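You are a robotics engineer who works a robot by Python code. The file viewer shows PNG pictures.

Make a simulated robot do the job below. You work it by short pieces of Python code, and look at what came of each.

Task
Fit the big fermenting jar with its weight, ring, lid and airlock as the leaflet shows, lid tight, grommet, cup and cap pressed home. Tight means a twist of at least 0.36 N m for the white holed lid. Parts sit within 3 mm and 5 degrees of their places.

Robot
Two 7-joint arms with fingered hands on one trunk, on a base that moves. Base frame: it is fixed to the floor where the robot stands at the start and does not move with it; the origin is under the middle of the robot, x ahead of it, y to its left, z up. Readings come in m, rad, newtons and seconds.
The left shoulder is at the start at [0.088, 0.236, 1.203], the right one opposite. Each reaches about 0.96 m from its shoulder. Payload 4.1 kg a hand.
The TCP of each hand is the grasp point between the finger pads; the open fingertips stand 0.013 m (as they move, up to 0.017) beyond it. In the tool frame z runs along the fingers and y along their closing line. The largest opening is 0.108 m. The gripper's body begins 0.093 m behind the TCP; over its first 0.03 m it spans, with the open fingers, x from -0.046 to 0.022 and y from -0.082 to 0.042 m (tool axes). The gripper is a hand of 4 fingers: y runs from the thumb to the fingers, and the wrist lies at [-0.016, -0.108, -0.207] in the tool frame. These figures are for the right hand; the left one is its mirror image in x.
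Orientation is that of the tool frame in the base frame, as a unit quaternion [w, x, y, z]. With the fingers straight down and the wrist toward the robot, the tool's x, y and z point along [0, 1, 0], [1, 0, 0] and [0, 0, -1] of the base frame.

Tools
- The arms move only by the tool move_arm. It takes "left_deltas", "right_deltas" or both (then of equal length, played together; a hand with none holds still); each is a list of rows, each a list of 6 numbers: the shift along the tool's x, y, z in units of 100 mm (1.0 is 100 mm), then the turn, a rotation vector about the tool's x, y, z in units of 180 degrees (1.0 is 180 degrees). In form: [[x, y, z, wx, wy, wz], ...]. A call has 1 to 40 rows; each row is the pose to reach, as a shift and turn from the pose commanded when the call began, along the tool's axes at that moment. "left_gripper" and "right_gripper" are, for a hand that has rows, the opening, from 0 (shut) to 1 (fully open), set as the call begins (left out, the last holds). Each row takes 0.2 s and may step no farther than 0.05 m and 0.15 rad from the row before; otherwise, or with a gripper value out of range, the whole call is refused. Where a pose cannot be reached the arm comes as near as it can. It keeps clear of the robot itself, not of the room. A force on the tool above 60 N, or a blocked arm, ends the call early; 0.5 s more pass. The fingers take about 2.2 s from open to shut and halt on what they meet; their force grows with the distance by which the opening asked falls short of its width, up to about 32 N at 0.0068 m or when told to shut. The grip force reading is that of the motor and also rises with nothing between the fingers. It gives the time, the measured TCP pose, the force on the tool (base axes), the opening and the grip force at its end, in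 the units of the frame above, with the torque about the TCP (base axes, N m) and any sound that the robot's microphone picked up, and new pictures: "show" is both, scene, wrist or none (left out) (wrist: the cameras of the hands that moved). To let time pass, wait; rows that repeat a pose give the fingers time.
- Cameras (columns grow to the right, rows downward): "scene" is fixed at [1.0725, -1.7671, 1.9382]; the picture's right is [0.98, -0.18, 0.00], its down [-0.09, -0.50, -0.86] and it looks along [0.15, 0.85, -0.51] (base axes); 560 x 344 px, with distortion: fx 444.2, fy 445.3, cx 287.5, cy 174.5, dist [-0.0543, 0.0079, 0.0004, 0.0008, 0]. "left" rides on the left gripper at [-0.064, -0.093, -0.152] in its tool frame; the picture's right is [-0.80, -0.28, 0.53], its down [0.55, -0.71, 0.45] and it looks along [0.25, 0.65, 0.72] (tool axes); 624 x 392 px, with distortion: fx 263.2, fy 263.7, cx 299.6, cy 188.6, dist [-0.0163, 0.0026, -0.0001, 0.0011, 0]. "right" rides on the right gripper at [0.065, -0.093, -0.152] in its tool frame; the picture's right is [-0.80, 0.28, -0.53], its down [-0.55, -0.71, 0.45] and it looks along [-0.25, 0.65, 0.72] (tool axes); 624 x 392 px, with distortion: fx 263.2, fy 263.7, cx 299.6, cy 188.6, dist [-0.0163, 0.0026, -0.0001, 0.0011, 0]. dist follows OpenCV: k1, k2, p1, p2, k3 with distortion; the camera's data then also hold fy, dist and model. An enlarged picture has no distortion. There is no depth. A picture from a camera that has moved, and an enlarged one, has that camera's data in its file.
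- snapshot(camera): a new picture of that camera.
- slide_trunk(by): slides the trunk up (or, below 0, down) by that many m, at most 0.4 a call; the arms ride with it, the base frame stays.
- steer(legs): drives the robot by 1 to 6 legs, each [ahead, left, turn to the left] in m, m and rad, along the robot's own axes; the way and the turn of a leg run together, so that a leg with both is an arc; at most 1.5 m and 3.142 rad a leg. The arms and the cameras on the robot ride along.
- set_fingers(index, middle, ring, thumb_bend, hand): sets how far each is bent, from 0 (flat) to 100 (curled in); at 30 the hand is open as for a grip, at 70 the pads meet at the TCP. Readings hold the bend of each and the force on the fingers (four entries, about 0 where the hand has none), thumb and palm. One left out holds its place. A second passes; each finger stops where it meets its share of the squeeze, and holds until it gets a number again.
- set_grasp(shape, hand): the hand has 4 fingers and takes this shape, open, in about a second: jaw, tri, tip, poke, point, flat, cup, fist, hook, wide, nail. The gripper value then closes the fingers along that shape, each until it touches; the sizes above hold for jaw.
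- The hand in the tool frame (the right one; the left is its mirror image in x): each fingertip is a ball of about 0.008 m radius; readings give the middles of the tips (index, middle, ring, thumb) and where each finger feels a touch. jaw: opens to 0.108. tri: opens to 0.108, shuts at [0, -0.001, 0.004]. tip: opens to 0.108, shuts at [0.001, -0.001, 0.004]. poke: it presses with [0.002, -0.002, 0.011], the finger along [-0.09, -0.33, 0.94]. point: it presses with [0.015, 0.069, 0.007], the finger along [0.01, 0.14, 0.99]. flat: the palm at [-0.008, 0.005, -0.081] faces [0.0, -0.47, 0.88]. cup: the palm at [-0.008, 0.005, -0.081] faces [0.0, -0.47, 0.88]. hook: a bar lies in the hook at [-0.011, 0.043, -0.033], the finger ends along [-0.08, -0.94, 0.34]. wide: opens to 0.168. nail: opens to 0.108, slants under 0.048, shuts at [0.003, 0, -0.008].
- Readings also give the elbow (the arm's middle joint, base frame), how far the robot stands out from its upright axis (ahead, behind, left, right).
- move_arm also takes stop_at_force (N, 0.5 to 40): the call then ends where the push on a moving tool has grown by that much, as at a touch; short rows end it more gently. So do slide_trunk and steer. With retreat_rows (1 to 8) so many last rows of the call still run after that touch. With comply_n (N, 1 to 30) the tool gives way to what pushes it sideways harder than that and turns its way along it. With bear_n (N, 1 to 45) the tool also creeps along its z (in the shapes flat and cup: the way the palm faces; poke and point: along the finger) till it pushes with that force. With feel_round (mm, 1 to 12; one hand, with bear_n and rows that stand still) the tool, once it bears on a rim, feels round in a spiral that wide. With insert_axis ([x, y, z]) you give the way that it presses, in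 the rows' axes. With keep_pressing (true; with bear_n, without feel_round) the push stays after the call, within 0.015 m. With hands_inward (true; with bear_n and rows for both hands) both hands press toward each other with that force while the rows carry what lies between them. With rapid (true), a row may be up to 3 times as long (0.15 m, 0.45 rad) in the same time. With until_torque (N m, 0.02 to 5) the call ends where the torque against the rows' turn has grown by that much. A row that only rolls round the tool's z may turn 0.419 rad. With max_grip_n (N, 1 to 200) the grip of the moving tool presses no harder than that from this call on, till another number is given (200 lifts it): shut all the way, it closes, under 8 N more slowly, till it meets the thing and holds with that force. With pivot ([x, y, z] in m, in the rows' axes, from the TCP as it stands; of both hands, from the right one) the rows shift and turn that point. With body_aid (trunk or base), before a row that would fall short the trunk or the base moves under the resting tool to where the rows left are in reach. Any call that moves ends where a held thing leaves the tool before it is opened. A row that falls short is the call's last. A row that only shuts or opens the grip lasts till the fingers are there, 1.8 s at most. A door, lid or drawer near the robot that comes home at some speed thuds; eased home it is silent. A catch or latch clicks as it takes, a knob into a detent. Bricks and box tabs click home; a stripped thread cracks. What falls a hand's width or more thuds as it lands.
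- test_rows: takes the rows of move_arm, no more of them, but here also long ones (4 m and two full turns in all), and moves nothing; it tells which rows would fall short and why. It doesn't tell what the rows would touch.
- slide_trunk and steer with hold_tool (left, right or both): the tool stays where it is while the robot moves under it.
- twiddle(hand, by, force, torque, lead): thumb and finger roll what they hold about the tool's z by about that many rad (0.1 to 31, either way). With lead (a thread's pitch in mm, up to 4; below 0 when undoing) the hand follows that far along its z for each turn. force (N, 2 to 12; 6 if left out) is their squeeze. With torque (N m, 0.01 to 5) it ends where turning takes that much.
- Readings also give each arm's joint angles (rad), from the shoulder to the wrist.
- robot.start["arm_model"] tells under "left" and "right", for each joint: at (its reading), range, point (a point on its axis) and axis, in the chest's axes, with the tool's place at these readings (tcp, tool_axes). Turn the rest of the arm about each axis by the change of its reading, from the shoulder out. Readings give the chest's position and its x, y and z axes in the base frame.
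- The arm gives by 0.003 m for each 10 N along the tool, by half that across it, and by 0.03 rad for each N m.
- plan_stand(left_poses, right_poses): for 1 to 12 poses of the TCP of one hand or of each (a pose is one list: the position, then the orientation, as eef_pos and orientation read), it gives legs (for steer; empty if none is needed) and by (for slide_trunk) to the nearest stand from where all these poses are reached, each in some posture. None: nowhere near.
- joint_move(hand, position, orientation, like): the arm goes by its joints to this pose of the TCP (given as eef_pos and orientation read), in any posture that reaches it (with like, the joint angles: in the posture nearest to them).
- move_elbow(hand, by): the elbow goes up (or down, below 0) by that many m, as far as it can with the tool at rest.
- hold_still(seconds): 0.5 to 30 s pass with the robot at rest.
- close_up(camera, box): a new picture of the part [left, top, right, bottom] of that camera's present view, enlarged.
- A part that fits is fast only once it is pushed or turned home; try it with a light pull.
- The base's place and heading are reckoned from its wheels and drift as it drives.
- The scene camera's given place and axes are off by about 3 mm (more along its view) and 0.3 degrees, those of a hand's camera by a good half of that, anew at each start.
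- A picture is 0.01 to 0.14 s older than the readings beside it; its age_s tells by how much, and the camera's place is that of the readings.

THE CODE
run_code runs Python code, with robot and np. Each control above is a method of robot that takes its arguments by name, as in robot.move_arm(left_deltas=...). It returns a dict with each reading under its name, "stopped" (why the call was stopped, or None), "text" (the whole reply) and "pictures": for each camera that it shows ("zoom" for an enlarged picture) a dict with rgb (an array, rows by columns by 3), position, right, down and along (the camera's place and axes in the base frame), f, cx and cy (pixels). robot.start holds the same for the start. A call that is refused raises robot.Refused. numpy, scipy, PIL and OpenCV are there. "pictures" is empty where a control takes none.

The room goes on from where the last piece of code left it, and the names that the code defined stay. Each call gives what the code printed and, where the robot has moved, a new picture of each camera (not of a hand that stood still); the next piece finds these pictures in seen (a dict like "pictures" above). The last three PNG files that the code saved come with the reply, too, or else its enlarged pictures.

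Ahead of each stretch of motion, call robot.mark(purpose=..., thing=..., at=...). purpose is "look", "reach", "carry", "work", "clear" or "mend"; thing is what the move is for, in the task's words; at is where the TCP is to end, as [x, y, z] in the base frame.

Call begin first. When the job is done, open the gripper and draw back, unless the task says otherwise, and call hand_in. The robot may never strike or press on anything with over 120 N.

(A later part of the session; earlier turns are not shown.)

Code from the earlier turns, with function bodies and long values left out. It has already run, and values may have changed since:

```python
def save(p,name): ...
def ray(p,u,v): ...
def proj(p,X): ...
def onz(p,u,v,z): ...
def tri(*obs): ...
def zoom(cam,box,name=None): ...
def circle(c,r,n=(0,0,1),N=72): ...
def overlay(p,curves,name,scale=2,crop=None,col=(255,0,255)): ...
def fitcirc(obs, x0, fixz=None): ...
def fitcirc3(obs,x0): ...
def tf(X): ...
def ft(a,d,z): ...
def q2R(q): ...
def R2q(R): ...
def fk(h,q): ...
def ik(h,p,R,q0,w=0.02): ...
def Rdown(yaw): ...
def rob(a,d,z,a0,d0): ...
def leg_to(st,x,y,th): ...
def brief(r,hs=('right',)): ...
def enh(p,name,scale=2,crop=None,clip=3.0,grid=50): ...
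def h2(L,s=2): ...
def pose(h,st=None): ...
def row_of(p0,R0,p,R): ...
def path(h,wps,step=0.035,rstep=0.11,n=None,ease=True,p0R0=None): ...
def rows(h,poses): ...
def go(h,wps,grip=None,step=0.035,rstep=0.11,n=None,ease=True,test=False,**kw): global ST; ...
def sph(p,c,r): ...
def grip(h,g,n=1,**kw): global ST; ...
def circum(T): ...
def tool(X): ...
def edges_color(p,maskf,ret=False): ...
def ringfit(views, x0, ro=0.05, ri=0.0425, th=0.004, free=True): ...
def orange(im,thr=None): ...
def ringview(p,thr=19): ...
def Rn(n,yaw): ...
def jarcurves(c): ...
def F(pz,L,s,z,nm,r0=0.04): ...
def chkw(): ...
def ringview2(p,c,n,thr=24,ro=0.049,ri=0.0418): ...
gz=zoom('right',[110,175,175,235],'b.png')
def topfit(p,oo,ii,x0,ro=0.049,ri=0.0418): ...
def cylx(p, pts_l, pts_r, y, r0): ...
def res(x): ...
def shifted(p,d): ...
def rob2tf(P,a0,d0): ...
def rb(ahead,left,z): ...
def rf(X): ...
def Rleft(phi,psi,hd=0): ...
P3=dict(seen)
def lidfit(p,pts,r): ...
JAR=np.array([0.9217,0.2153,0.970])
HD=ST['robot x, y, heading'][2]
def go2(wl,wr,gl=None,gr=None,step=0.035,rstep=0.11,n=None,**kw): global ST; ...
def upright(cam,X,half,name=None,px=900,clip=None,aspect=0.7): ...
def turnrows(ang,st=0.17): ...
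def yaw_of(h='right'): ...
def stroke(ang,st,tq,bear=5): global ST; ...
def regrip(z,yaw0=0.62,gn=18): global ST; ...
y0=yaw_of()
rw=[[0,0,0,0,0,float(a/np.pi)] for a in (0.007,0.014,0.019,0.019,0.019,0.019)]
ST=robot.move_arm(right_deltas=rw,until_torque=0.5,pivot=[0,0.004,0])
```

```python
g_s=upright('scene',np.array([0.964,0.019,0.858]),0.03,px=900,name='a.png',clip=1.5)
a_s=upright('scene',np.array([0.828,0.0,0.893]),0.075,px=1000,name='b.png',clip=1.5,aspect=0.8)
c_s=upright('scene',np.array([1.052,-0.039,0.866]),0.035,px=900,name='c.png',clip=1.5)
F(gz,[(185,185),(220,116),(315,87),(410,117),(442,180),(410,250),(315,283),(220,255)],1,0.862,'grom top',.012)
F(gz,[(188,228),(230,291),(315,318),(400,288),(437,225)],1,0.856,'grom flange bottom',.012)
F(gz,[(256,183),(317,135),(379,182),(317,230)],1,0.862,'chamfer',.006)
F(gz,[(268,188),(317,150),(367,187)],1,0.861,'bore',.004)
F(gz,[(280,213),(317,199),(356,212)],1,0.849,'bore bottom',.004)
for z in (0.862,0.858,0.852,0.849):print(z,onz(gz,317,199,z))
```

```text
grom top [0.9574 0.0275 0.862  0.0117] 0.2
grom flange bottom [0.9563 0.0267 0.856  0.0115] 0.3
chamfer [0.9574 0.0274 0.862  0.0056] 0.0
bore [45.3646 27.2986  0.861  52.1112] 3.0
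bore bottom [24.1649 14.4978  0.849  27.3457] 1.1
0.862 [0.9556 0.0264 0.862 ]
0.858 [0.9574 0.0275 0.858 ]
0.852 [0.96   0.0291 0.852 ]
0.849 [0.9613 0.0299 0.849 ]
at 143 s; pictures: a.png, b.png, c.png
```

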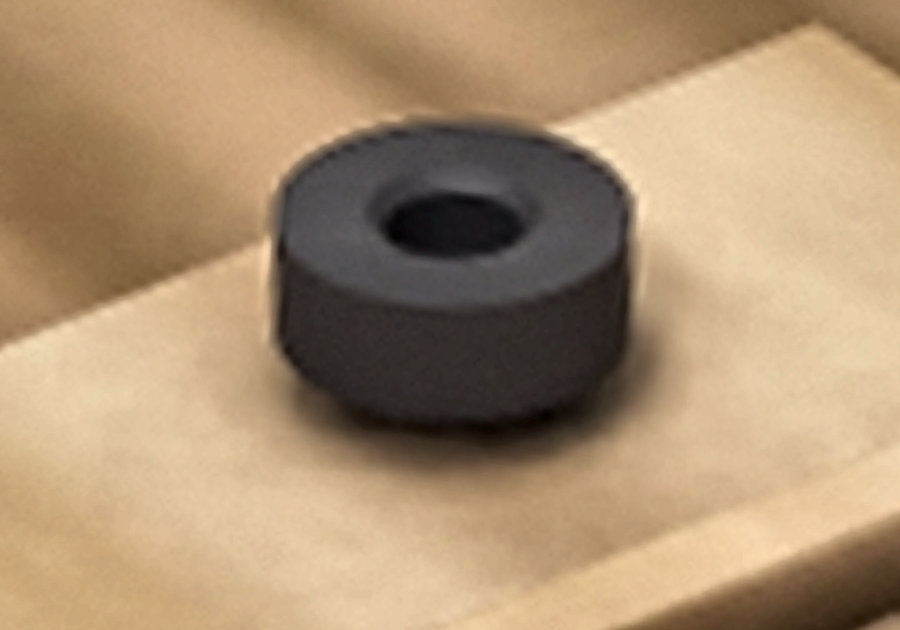

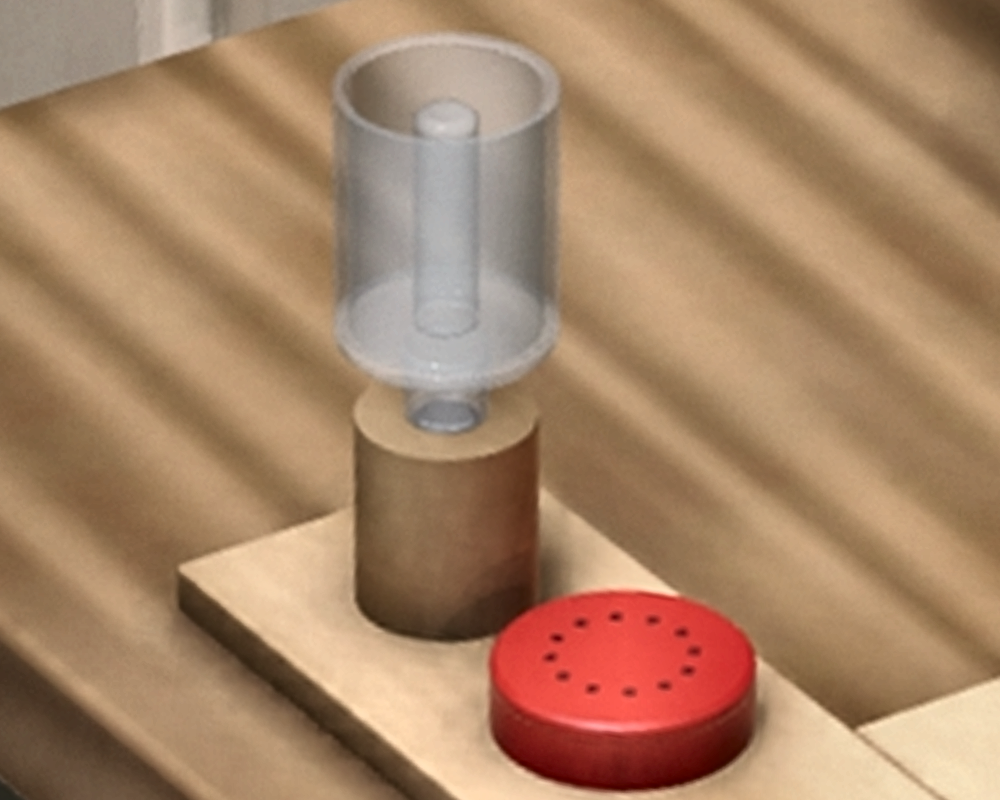

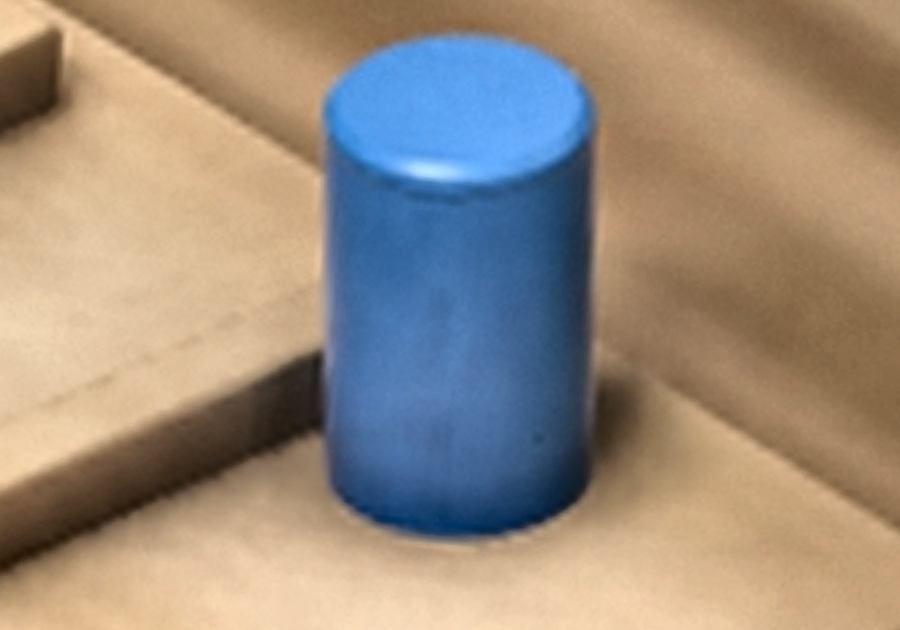

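```python
p0,R0=pose('right')
robot.mark(purpose='clear',thing='white holed lid',at=(p0+[0,0,0.04]).tolist())
rw=[[0,0,0,0,0,0]]*2+rows('right',path('right',[(p0+[0.002,-0.002,0.04],R0)],n=3))
ST=robot.move_arm(right_deltas=rw,right_gripper=1.0,max_grip_n=200);brief(ST)
lidv=zoom('right',[195,195,325,340]);enh(lidv,'a.png',clip=1.5)
GR=onz(P3['right'],191.5,382,0.8625);print('grommet',GR)
robot.mark(purpose='reach',thing='grommet',at=[GR[0],GR[1],0.864])
RGm=Rdown(HD+0.15)
p0,R0=pose('right')
go('right',[(p0*0.5+GR*0.5+[0,0,0.075],RGm),(GR+[0,0.008,0.07],RGm),(GR+[0,0,0.022],RGm)],grip=0.42)
gv=zoom('right',[235,205,335,290]);enh(gv,'b.png',clip=1.5)
```

```text
t 145.8 stopped: None
right pos [0.9208, 0.2091, 1.0129] q [-0.003, 0.244, 0.97, -0.004] F [-0.1, 0.1, -0.9] T [0.0, -0.02, -0.04] w 0.1037 gf 0.0 ff [0.1, 0.1, 0.0, 0.0, 0.1, 0.0] joints [1.772, 0.805, -1.607, 1.676, -1.836, 0.948, -2.075]
grommet [0.9423 0.0414 0.8625]
t 148.4 stopped: None
right pos [0.9414, 0.0415, 0.8846] q [-0.001, 0.335, 0.942, -0.001] F [0.9, 0.1, 0.1] T [-0.03, 0.01, 0.02] w 0.0446 gf 0.1 ff [0.1, 0.0, 0.0, 0.1, 0.0, 0.1] joints [1.555, 1.047, -1.719, 2.131, -2.332, 1.031, -1.569]
at 148 s; pictures: scene, right, a.png, b.png
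```

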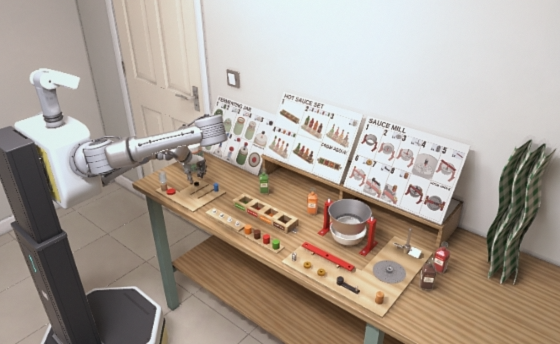

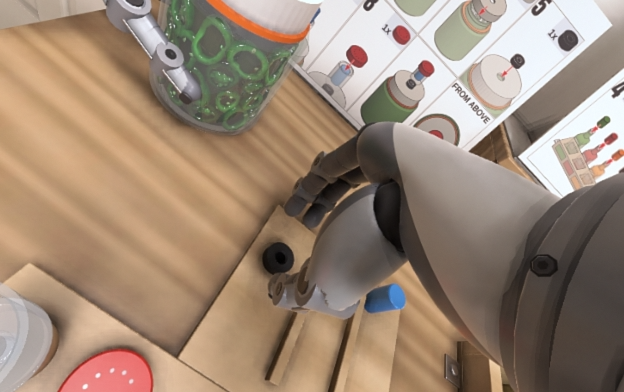

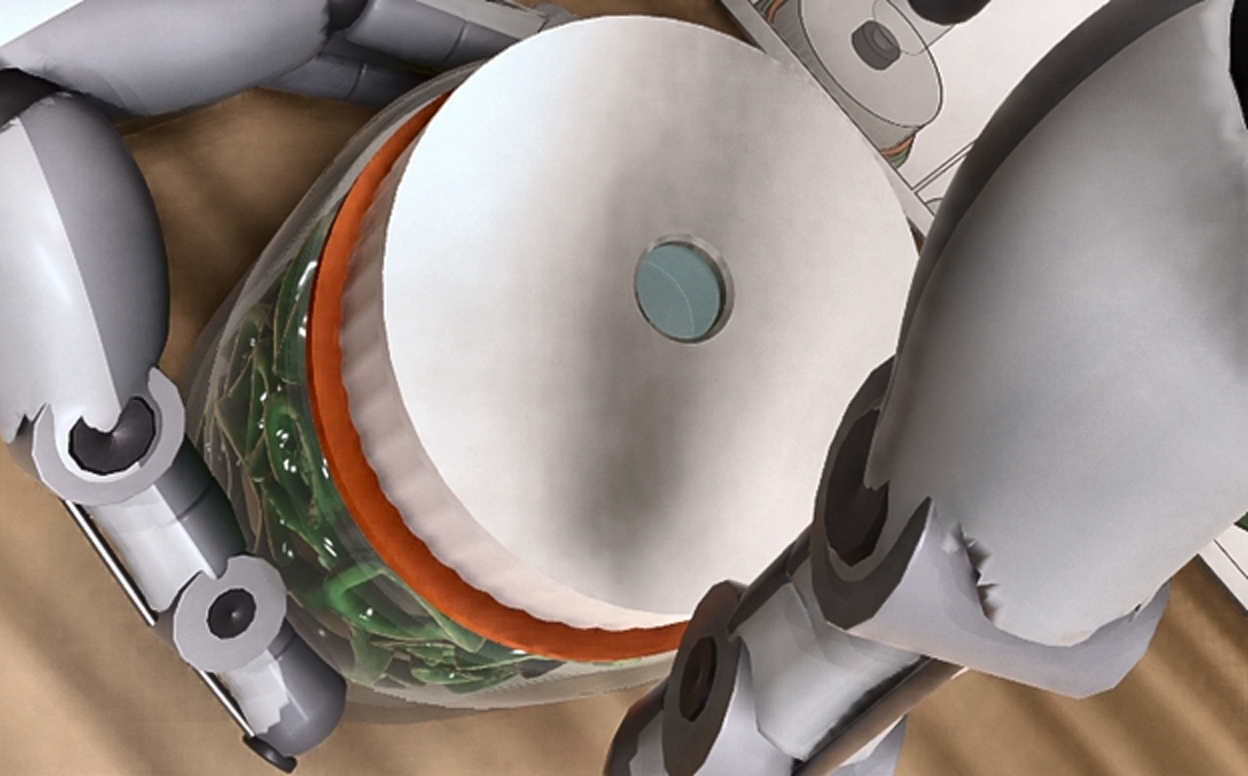

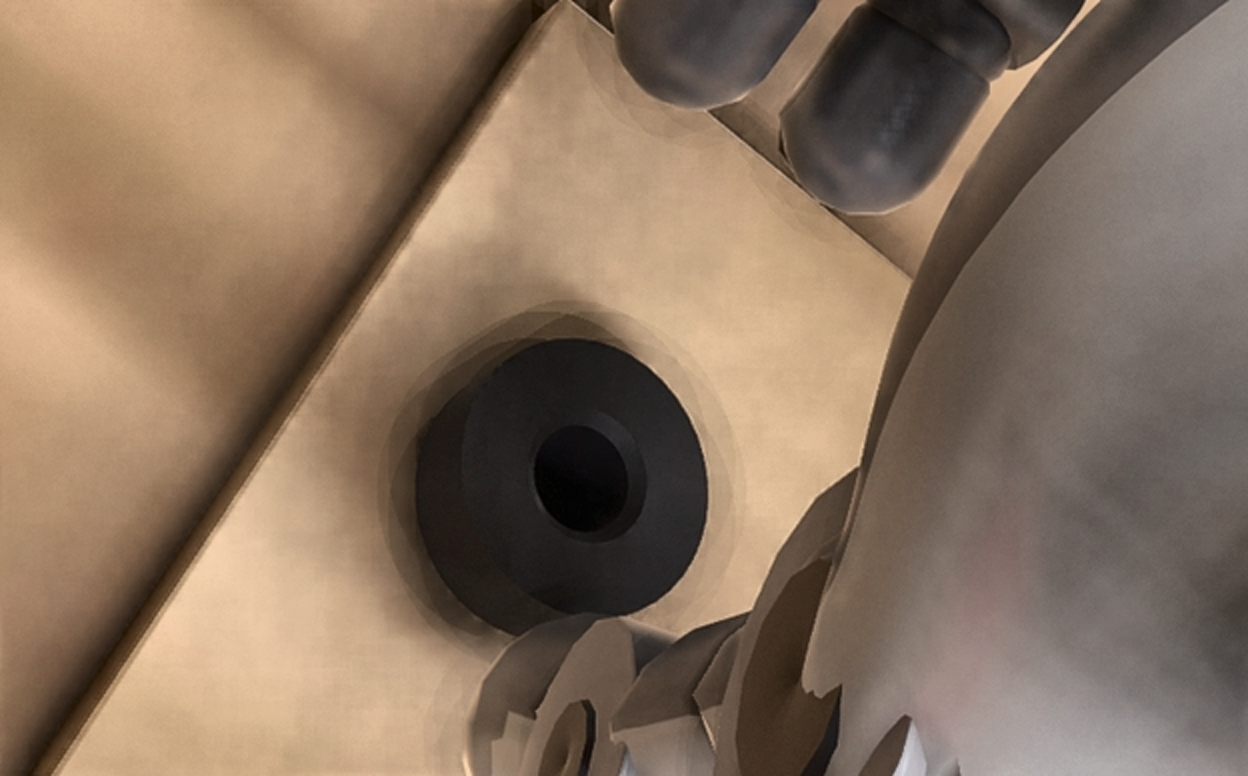

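```python
u1=upright('left',np.array([0.921,0.215,0.977]),0.06,clip=1.5,px=1200,name='a.png')
pp,RR=pose('right')
for z in (0.861,0.8625): F(gv,[(570,338),(650,363),(695,420),(708,485),(690,565),(640,611),(463,465),(485,380)],2,z,'grom',.012)
GR=onz(gv,*h2([(586,477)])[0],0.862);print(GR,tool(GR))
for z in (0.975,0.978): 
    F(lidv,[(383,280),(395,190),(440,103),(510,45),(630,15),(740,38),(830,98),(905,215),(405,410),(470,520),(560,590),(660,613)],2,z,'lid',.046);print(onz(lidv,*h2([(685,289)])[0],z))
```

```text
grom [63.1676 62.642   0.861  88.2659] 10.4
grom [68.9806 68.477   0.8625 96.5032] 10.3
[0.9412 0.0365 0.862 ] [-0.0031 -0.0039  0.0226]
lid [0.9221 0.2157 0.975  0.0465] 0.4
[0.9221 0.2154 0.975 ]
lid [0.9206 0.2149 0.978  0.0458] 0.4
[0.9205 0.2145 0.978 ]
at 148 s; pictures: a.png
```

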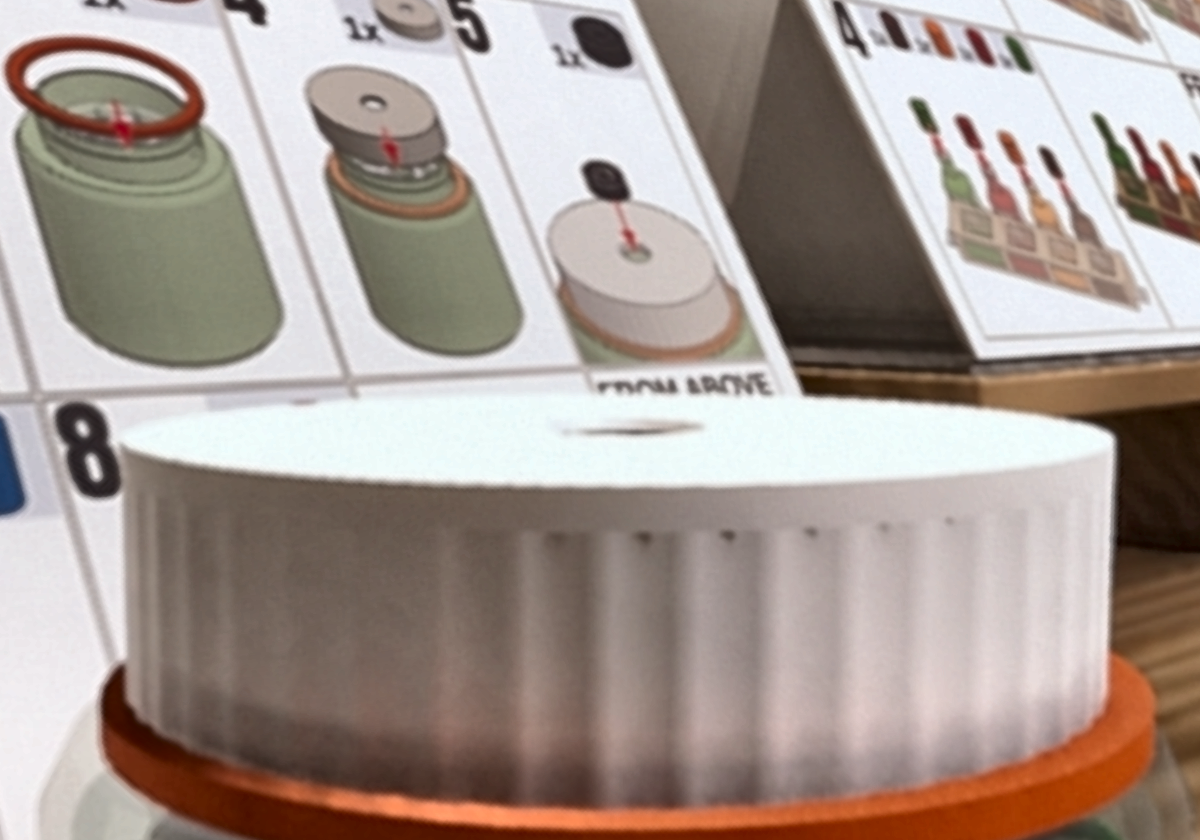

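```python
HOLE=np.array([0.9213,0.2150,0.9765])
tg=np.r_[GR[:2],0.8640]-RGm@np.array([-0.0003,0.001,0])
go('right',[(tg+[0,0,0.009],RGm),(tg,RGm)],n=4)
gv=zoom('right',[245,200,345,285]);enh(gv,'b.png',clip=1.5);pp,RR=pose('right')
```

```text
t 149.7 stopped: None
right pos [0.9404, 0.0362, 0.8657] q [-0.001, 0.335, 0.942, -0.001] F [-1.0, 0.2, 0.6] T [0.04, 0.02, 0.01] w 0.0446 gf 0.0 ff [0.0, 0.1, 0.0, 0.1, 0.1, 0.1] joints [1.524, 1.031, -1.74, 2.131, -2.391, 1.026, -1.534]
at 150 s; pictures: scene, right, b.png
```

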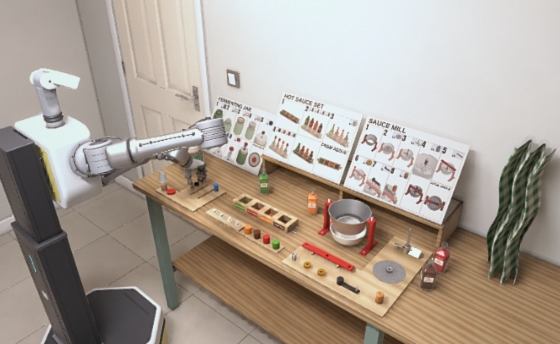

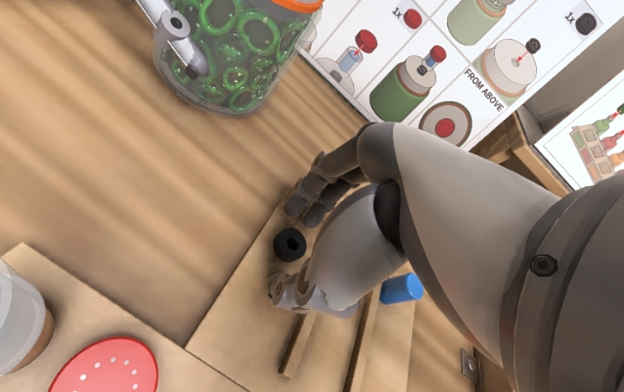

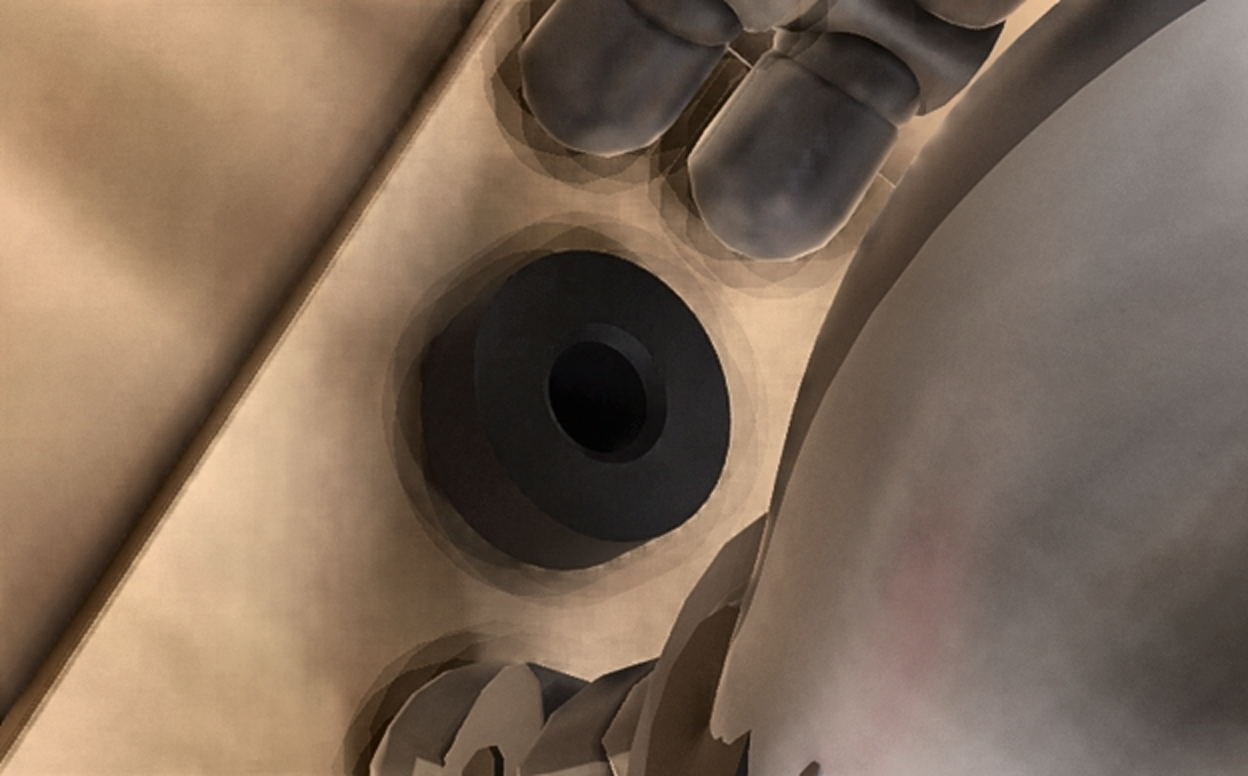

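```python
g_=onz(gv,*h2([(605,393)])[0],0.862);print(g_,tool(g_))
ST=robot.move_arm(right_deltas=[[0,0,0.018,0,0,0]]*6,right_gripper=0.0,max_grip_n=16);brief(ST);print(ST.get('right_touch'),ST['right_fingertips'])
gv=zoom('right',[245,200,345,285]);enh(gv,'b.png',clip=1.5)
```

```text
[0.942  0.0365 0.862 ] [-0.001   0.0012  0.0037]
t 151.4 stopped: None
right pos [0.9397, 0.036, 0.8644] q [-0.001, 0.335, 0.942, 0.0] F [-0.2, -0.3, 0.5] T [0.01, 0.01, 0.01] w 0.0182 gf 11.4 ff [4.6, 4.6, 0.0, 0.0, 9.1, 0.0] joints [1.518, 1.03, -1.74, 2.131, -2.396, 1.028, -1.532]
[[0.006, 0.0088, 0.0039], [-0.0075, 0.0088, 0.0037], None, [0.0001, -0.0117, 0.0033]] [[0.0092, 0.0127, 0.0038], [-0.0106, 0.0139, 0.0037], [-0.0268, -0.0075, -0.0622], [-0.0019, -0.0172, 0.0028]]
at 151 s; pictures: scene, right, b.png
```

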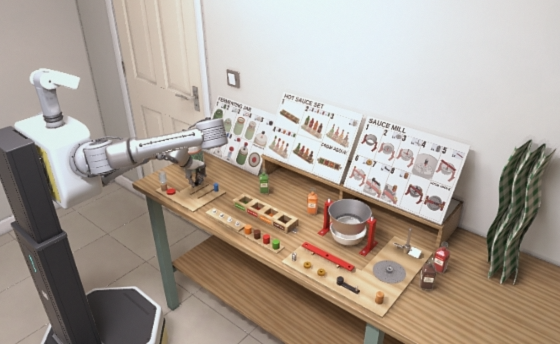

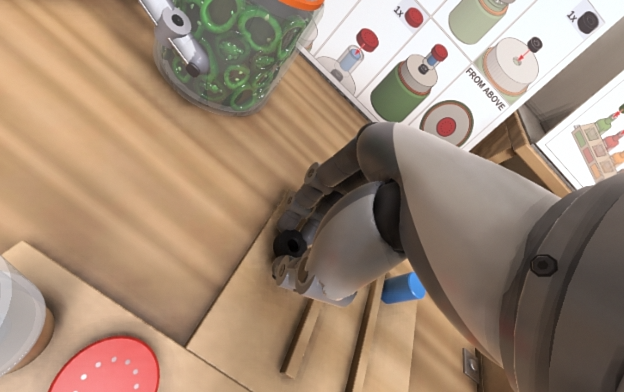

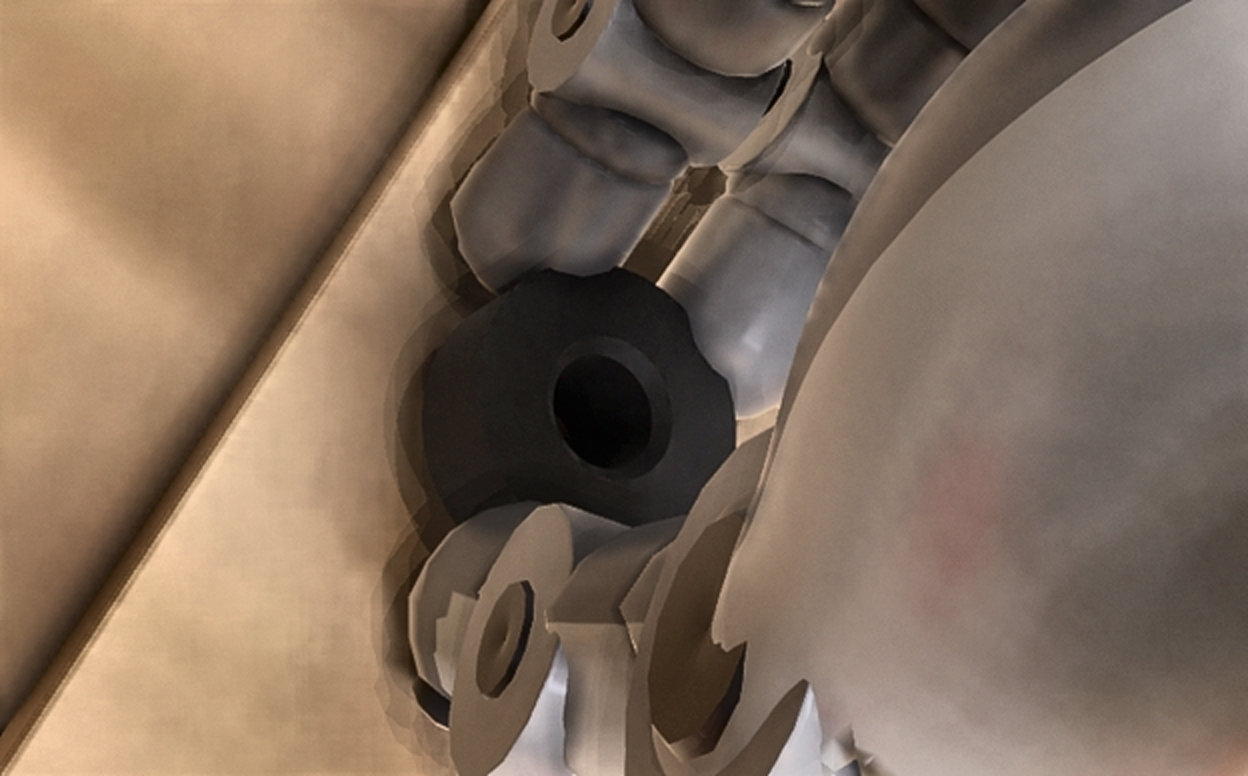

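```python
offg=np.array([-0.001,-0.0005,0])
RI=Rdown(HD+0.55)
tg=HOLE-RI@offg
robot.mark(purpose='carry',thing='grommet',at=[tg[0],tg[1],0.988])
p0,R0=pose('right')
go('right',[(p0+[0,0.005,0.06],RGm),(p0*0.55+tg*0.45+[0,0,0.095],Rdown(HD+0.35)),(tg+[0,-0.008,0.04],RI),(tg+[0,0,0.019],RI)],step=0.03);print(ST.get('right_touch'))
u1=upright('left',HOLE+[0,0,0.008],0.035,clip=1.5,px=1100,name='a.png')
gv=zoom('right',[245,200,345,285]);enh(gv,'b.png',clip=2)
us=upright('scene',np.array([0.9495,0.2,0.99]),0.06,clip=1.5,px=900,name='c.png')
```

```text
t 154.5 stopped: None
right pos [0.92, 0.215, 0.9921] q [0.002, 0.144, 0.99, 0.001] F [-0.1, -0.1, -0.3] T [0.05, 0.0, 0.02] w 0.0156 gf 16.4 ff [7.1, 7.0, 0.1, 0.1, 13.6, 0.0] joints [1.742, 0.81, -1.651, 1.641, -1.77, 0.782, -2.33]
[[0.0068, 0.0081, 0.0038], [-0.0069, 0.0089, 0.0046], None, [0.001, -0.012, 0.0035]]
at 155 s; pictures: scene, right, a.png, b.png, c.png
```

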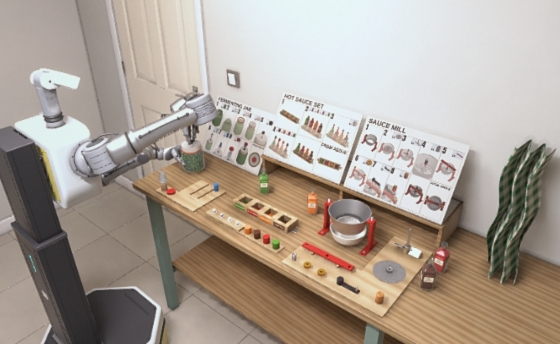

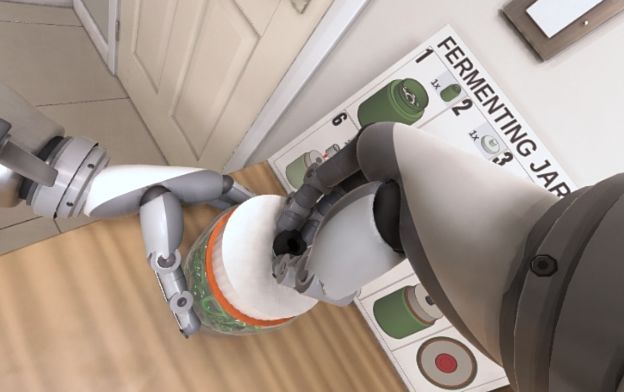

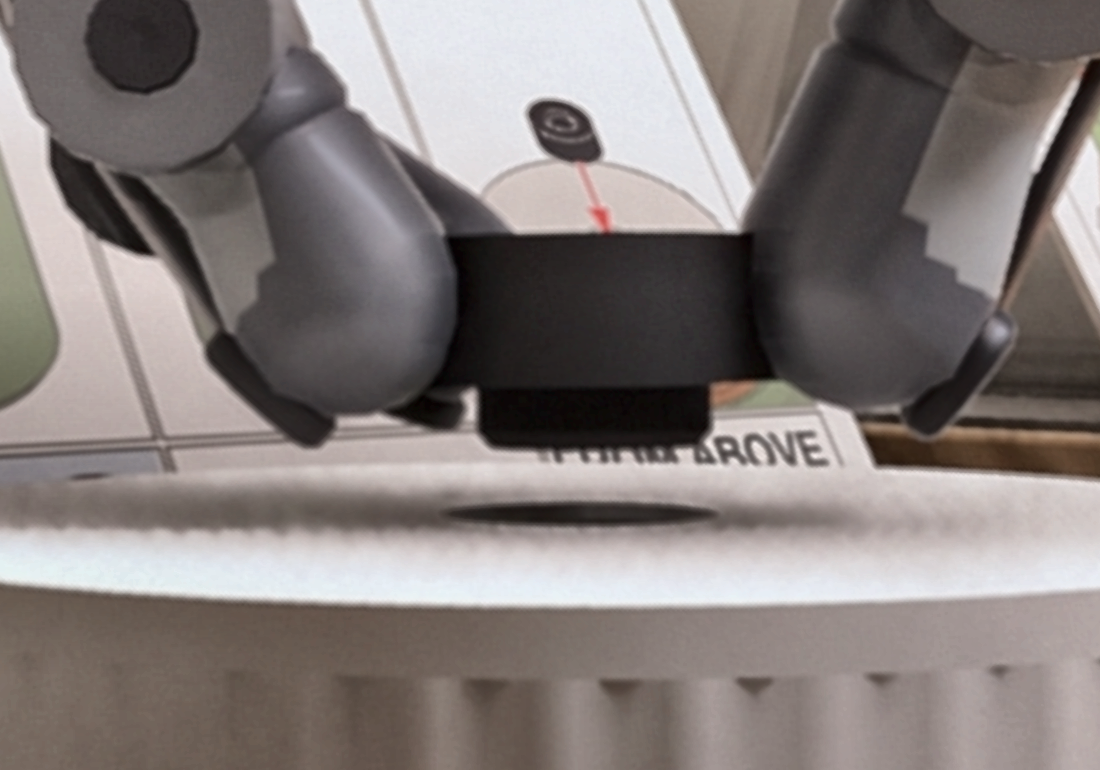

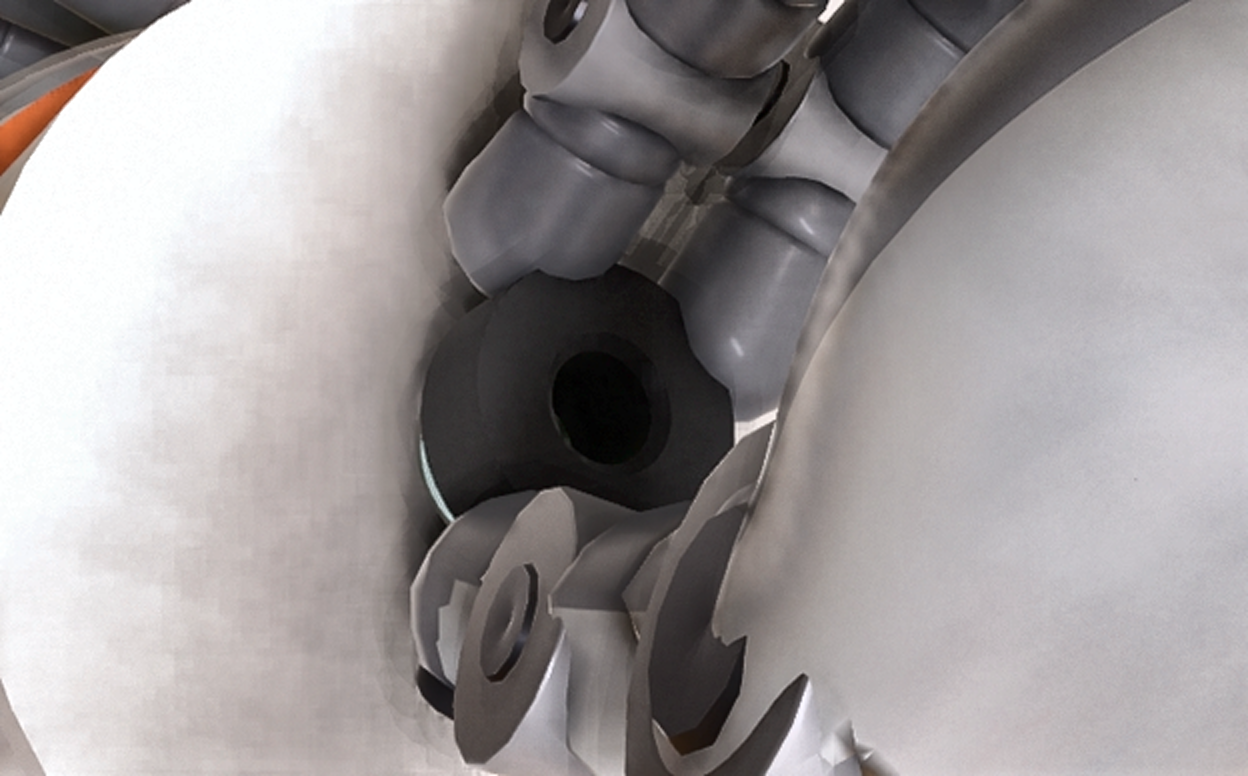

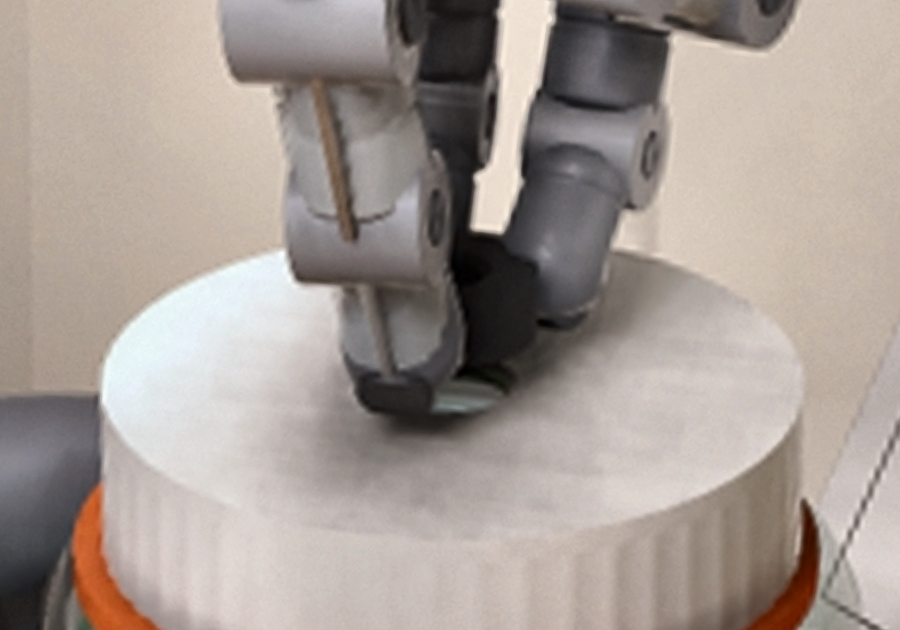

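```python
p0,R0=pose('right');c=p0+[0.0006,0.0008,0]
go('right',[(c-[0,0,0.001],R0),(c-[0,0,0.009],R0)],step=0.002,ease=False,stop_at_force=4);print(ST.get('right_touch'))
u1=upright('left',HOLE+[0,0,0.008],0.035,clip=1.5,px=1100,name='a.png')
us=upright('scene',np.array([0.9495,0.2,0.99]),0.06,clip=1.5,px=900,name='c.png')
```

```text
t 156.2 stopped: stopped in row 5 (right hand): the force on the tool changed by as much as was asked; the commanded pose now lies on the row's line, as far along as the tool got
right pos [0.9214, 0.2159, 0.9886] q [0.002, 0.144, 0.99, 0.002] F [-0.3, 0.4, 1.9] T [0.02, 0.03, 0.04] w 0.016 gf 15.6 ff [8.5, 7.6, 0.1, 0.0, 15.3, 0.0] joints [1.733, 0.803, -1.653, 1.634, -1.778, 0.778, -2.327]
[[0.0067, 0.009, 0.0039], [-0.0067, 0.0091, 0.0044], None, [0.0002, -0.0128, 0.0024]]
at 156 s; pictures: scene, right, a.png, c.png
```

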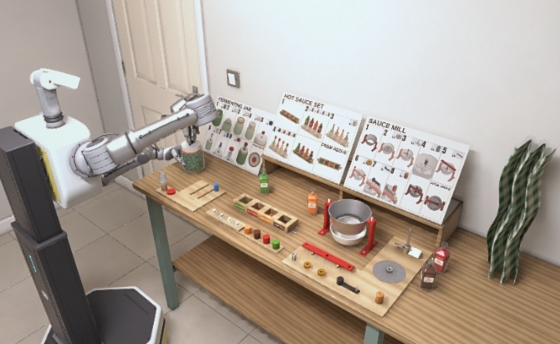

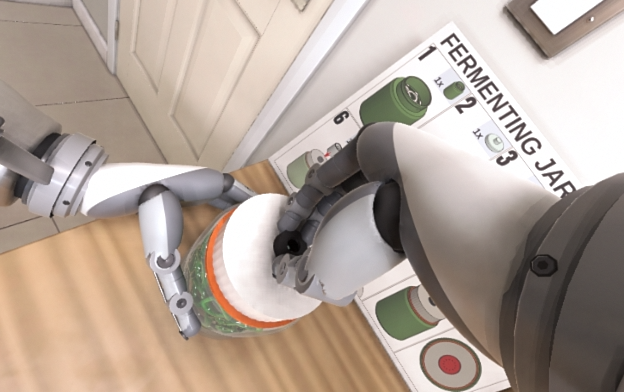

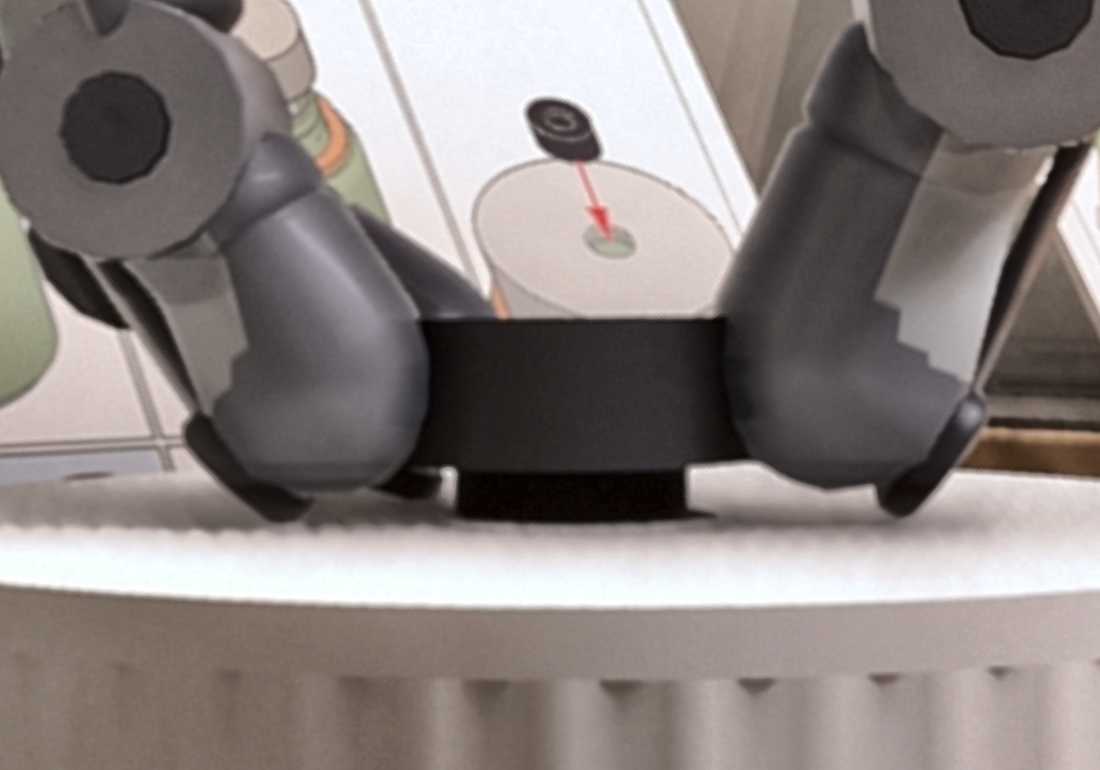

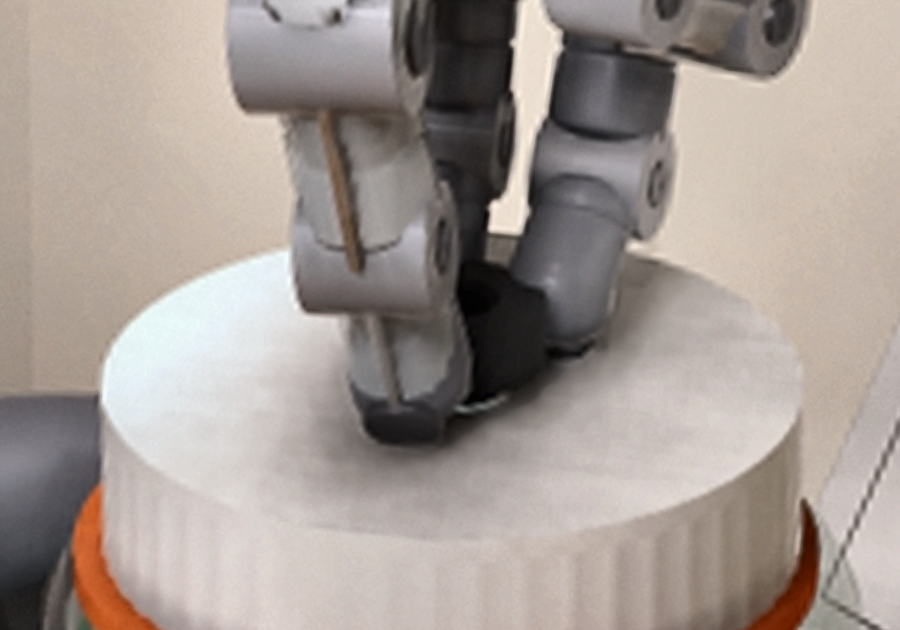

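```python
p0,R0=pose('right')
rw=[[0,0,0,0,0,0]]*2+rows('right',path('right',[(p0+[0,-0.0003,0.017],R0)],n=3))
ST=robot.move_arm(right_deltas=rw,right_gripper=0.29,max_grip_n=200);brief(ST)
u1=upright('left',HOLE+[0,0,0.008],0.035,clip=1.5,px=1100,name='a.png')
gv=zoom('right',[235,205,335,290]);enh(gv,'b.png',clip=2)
us=upright('scene',np.array([0.9495,0.2,0.99]),0.06,clip=1.5,px=900,name='c.png')
```

```text
t 158.6 stopped: None
right pos [0.9213, 0.2173, 1.0054] q [0.002, 0.14, 0.99, 0.0] F [-0.3, 1.0, 0.2] T [0.0, -0.01, 0.01] w 0.0299 gf 0.0 ff [0.0, 0.0, 0.1, 0.1, 0.1, 0.0] joints [1.751, 0.817, -1.639, 1.634, -1.74, 0.794, -2.363]
at 159 s; pictures: scene, right, a.png, b.png, c.png
```

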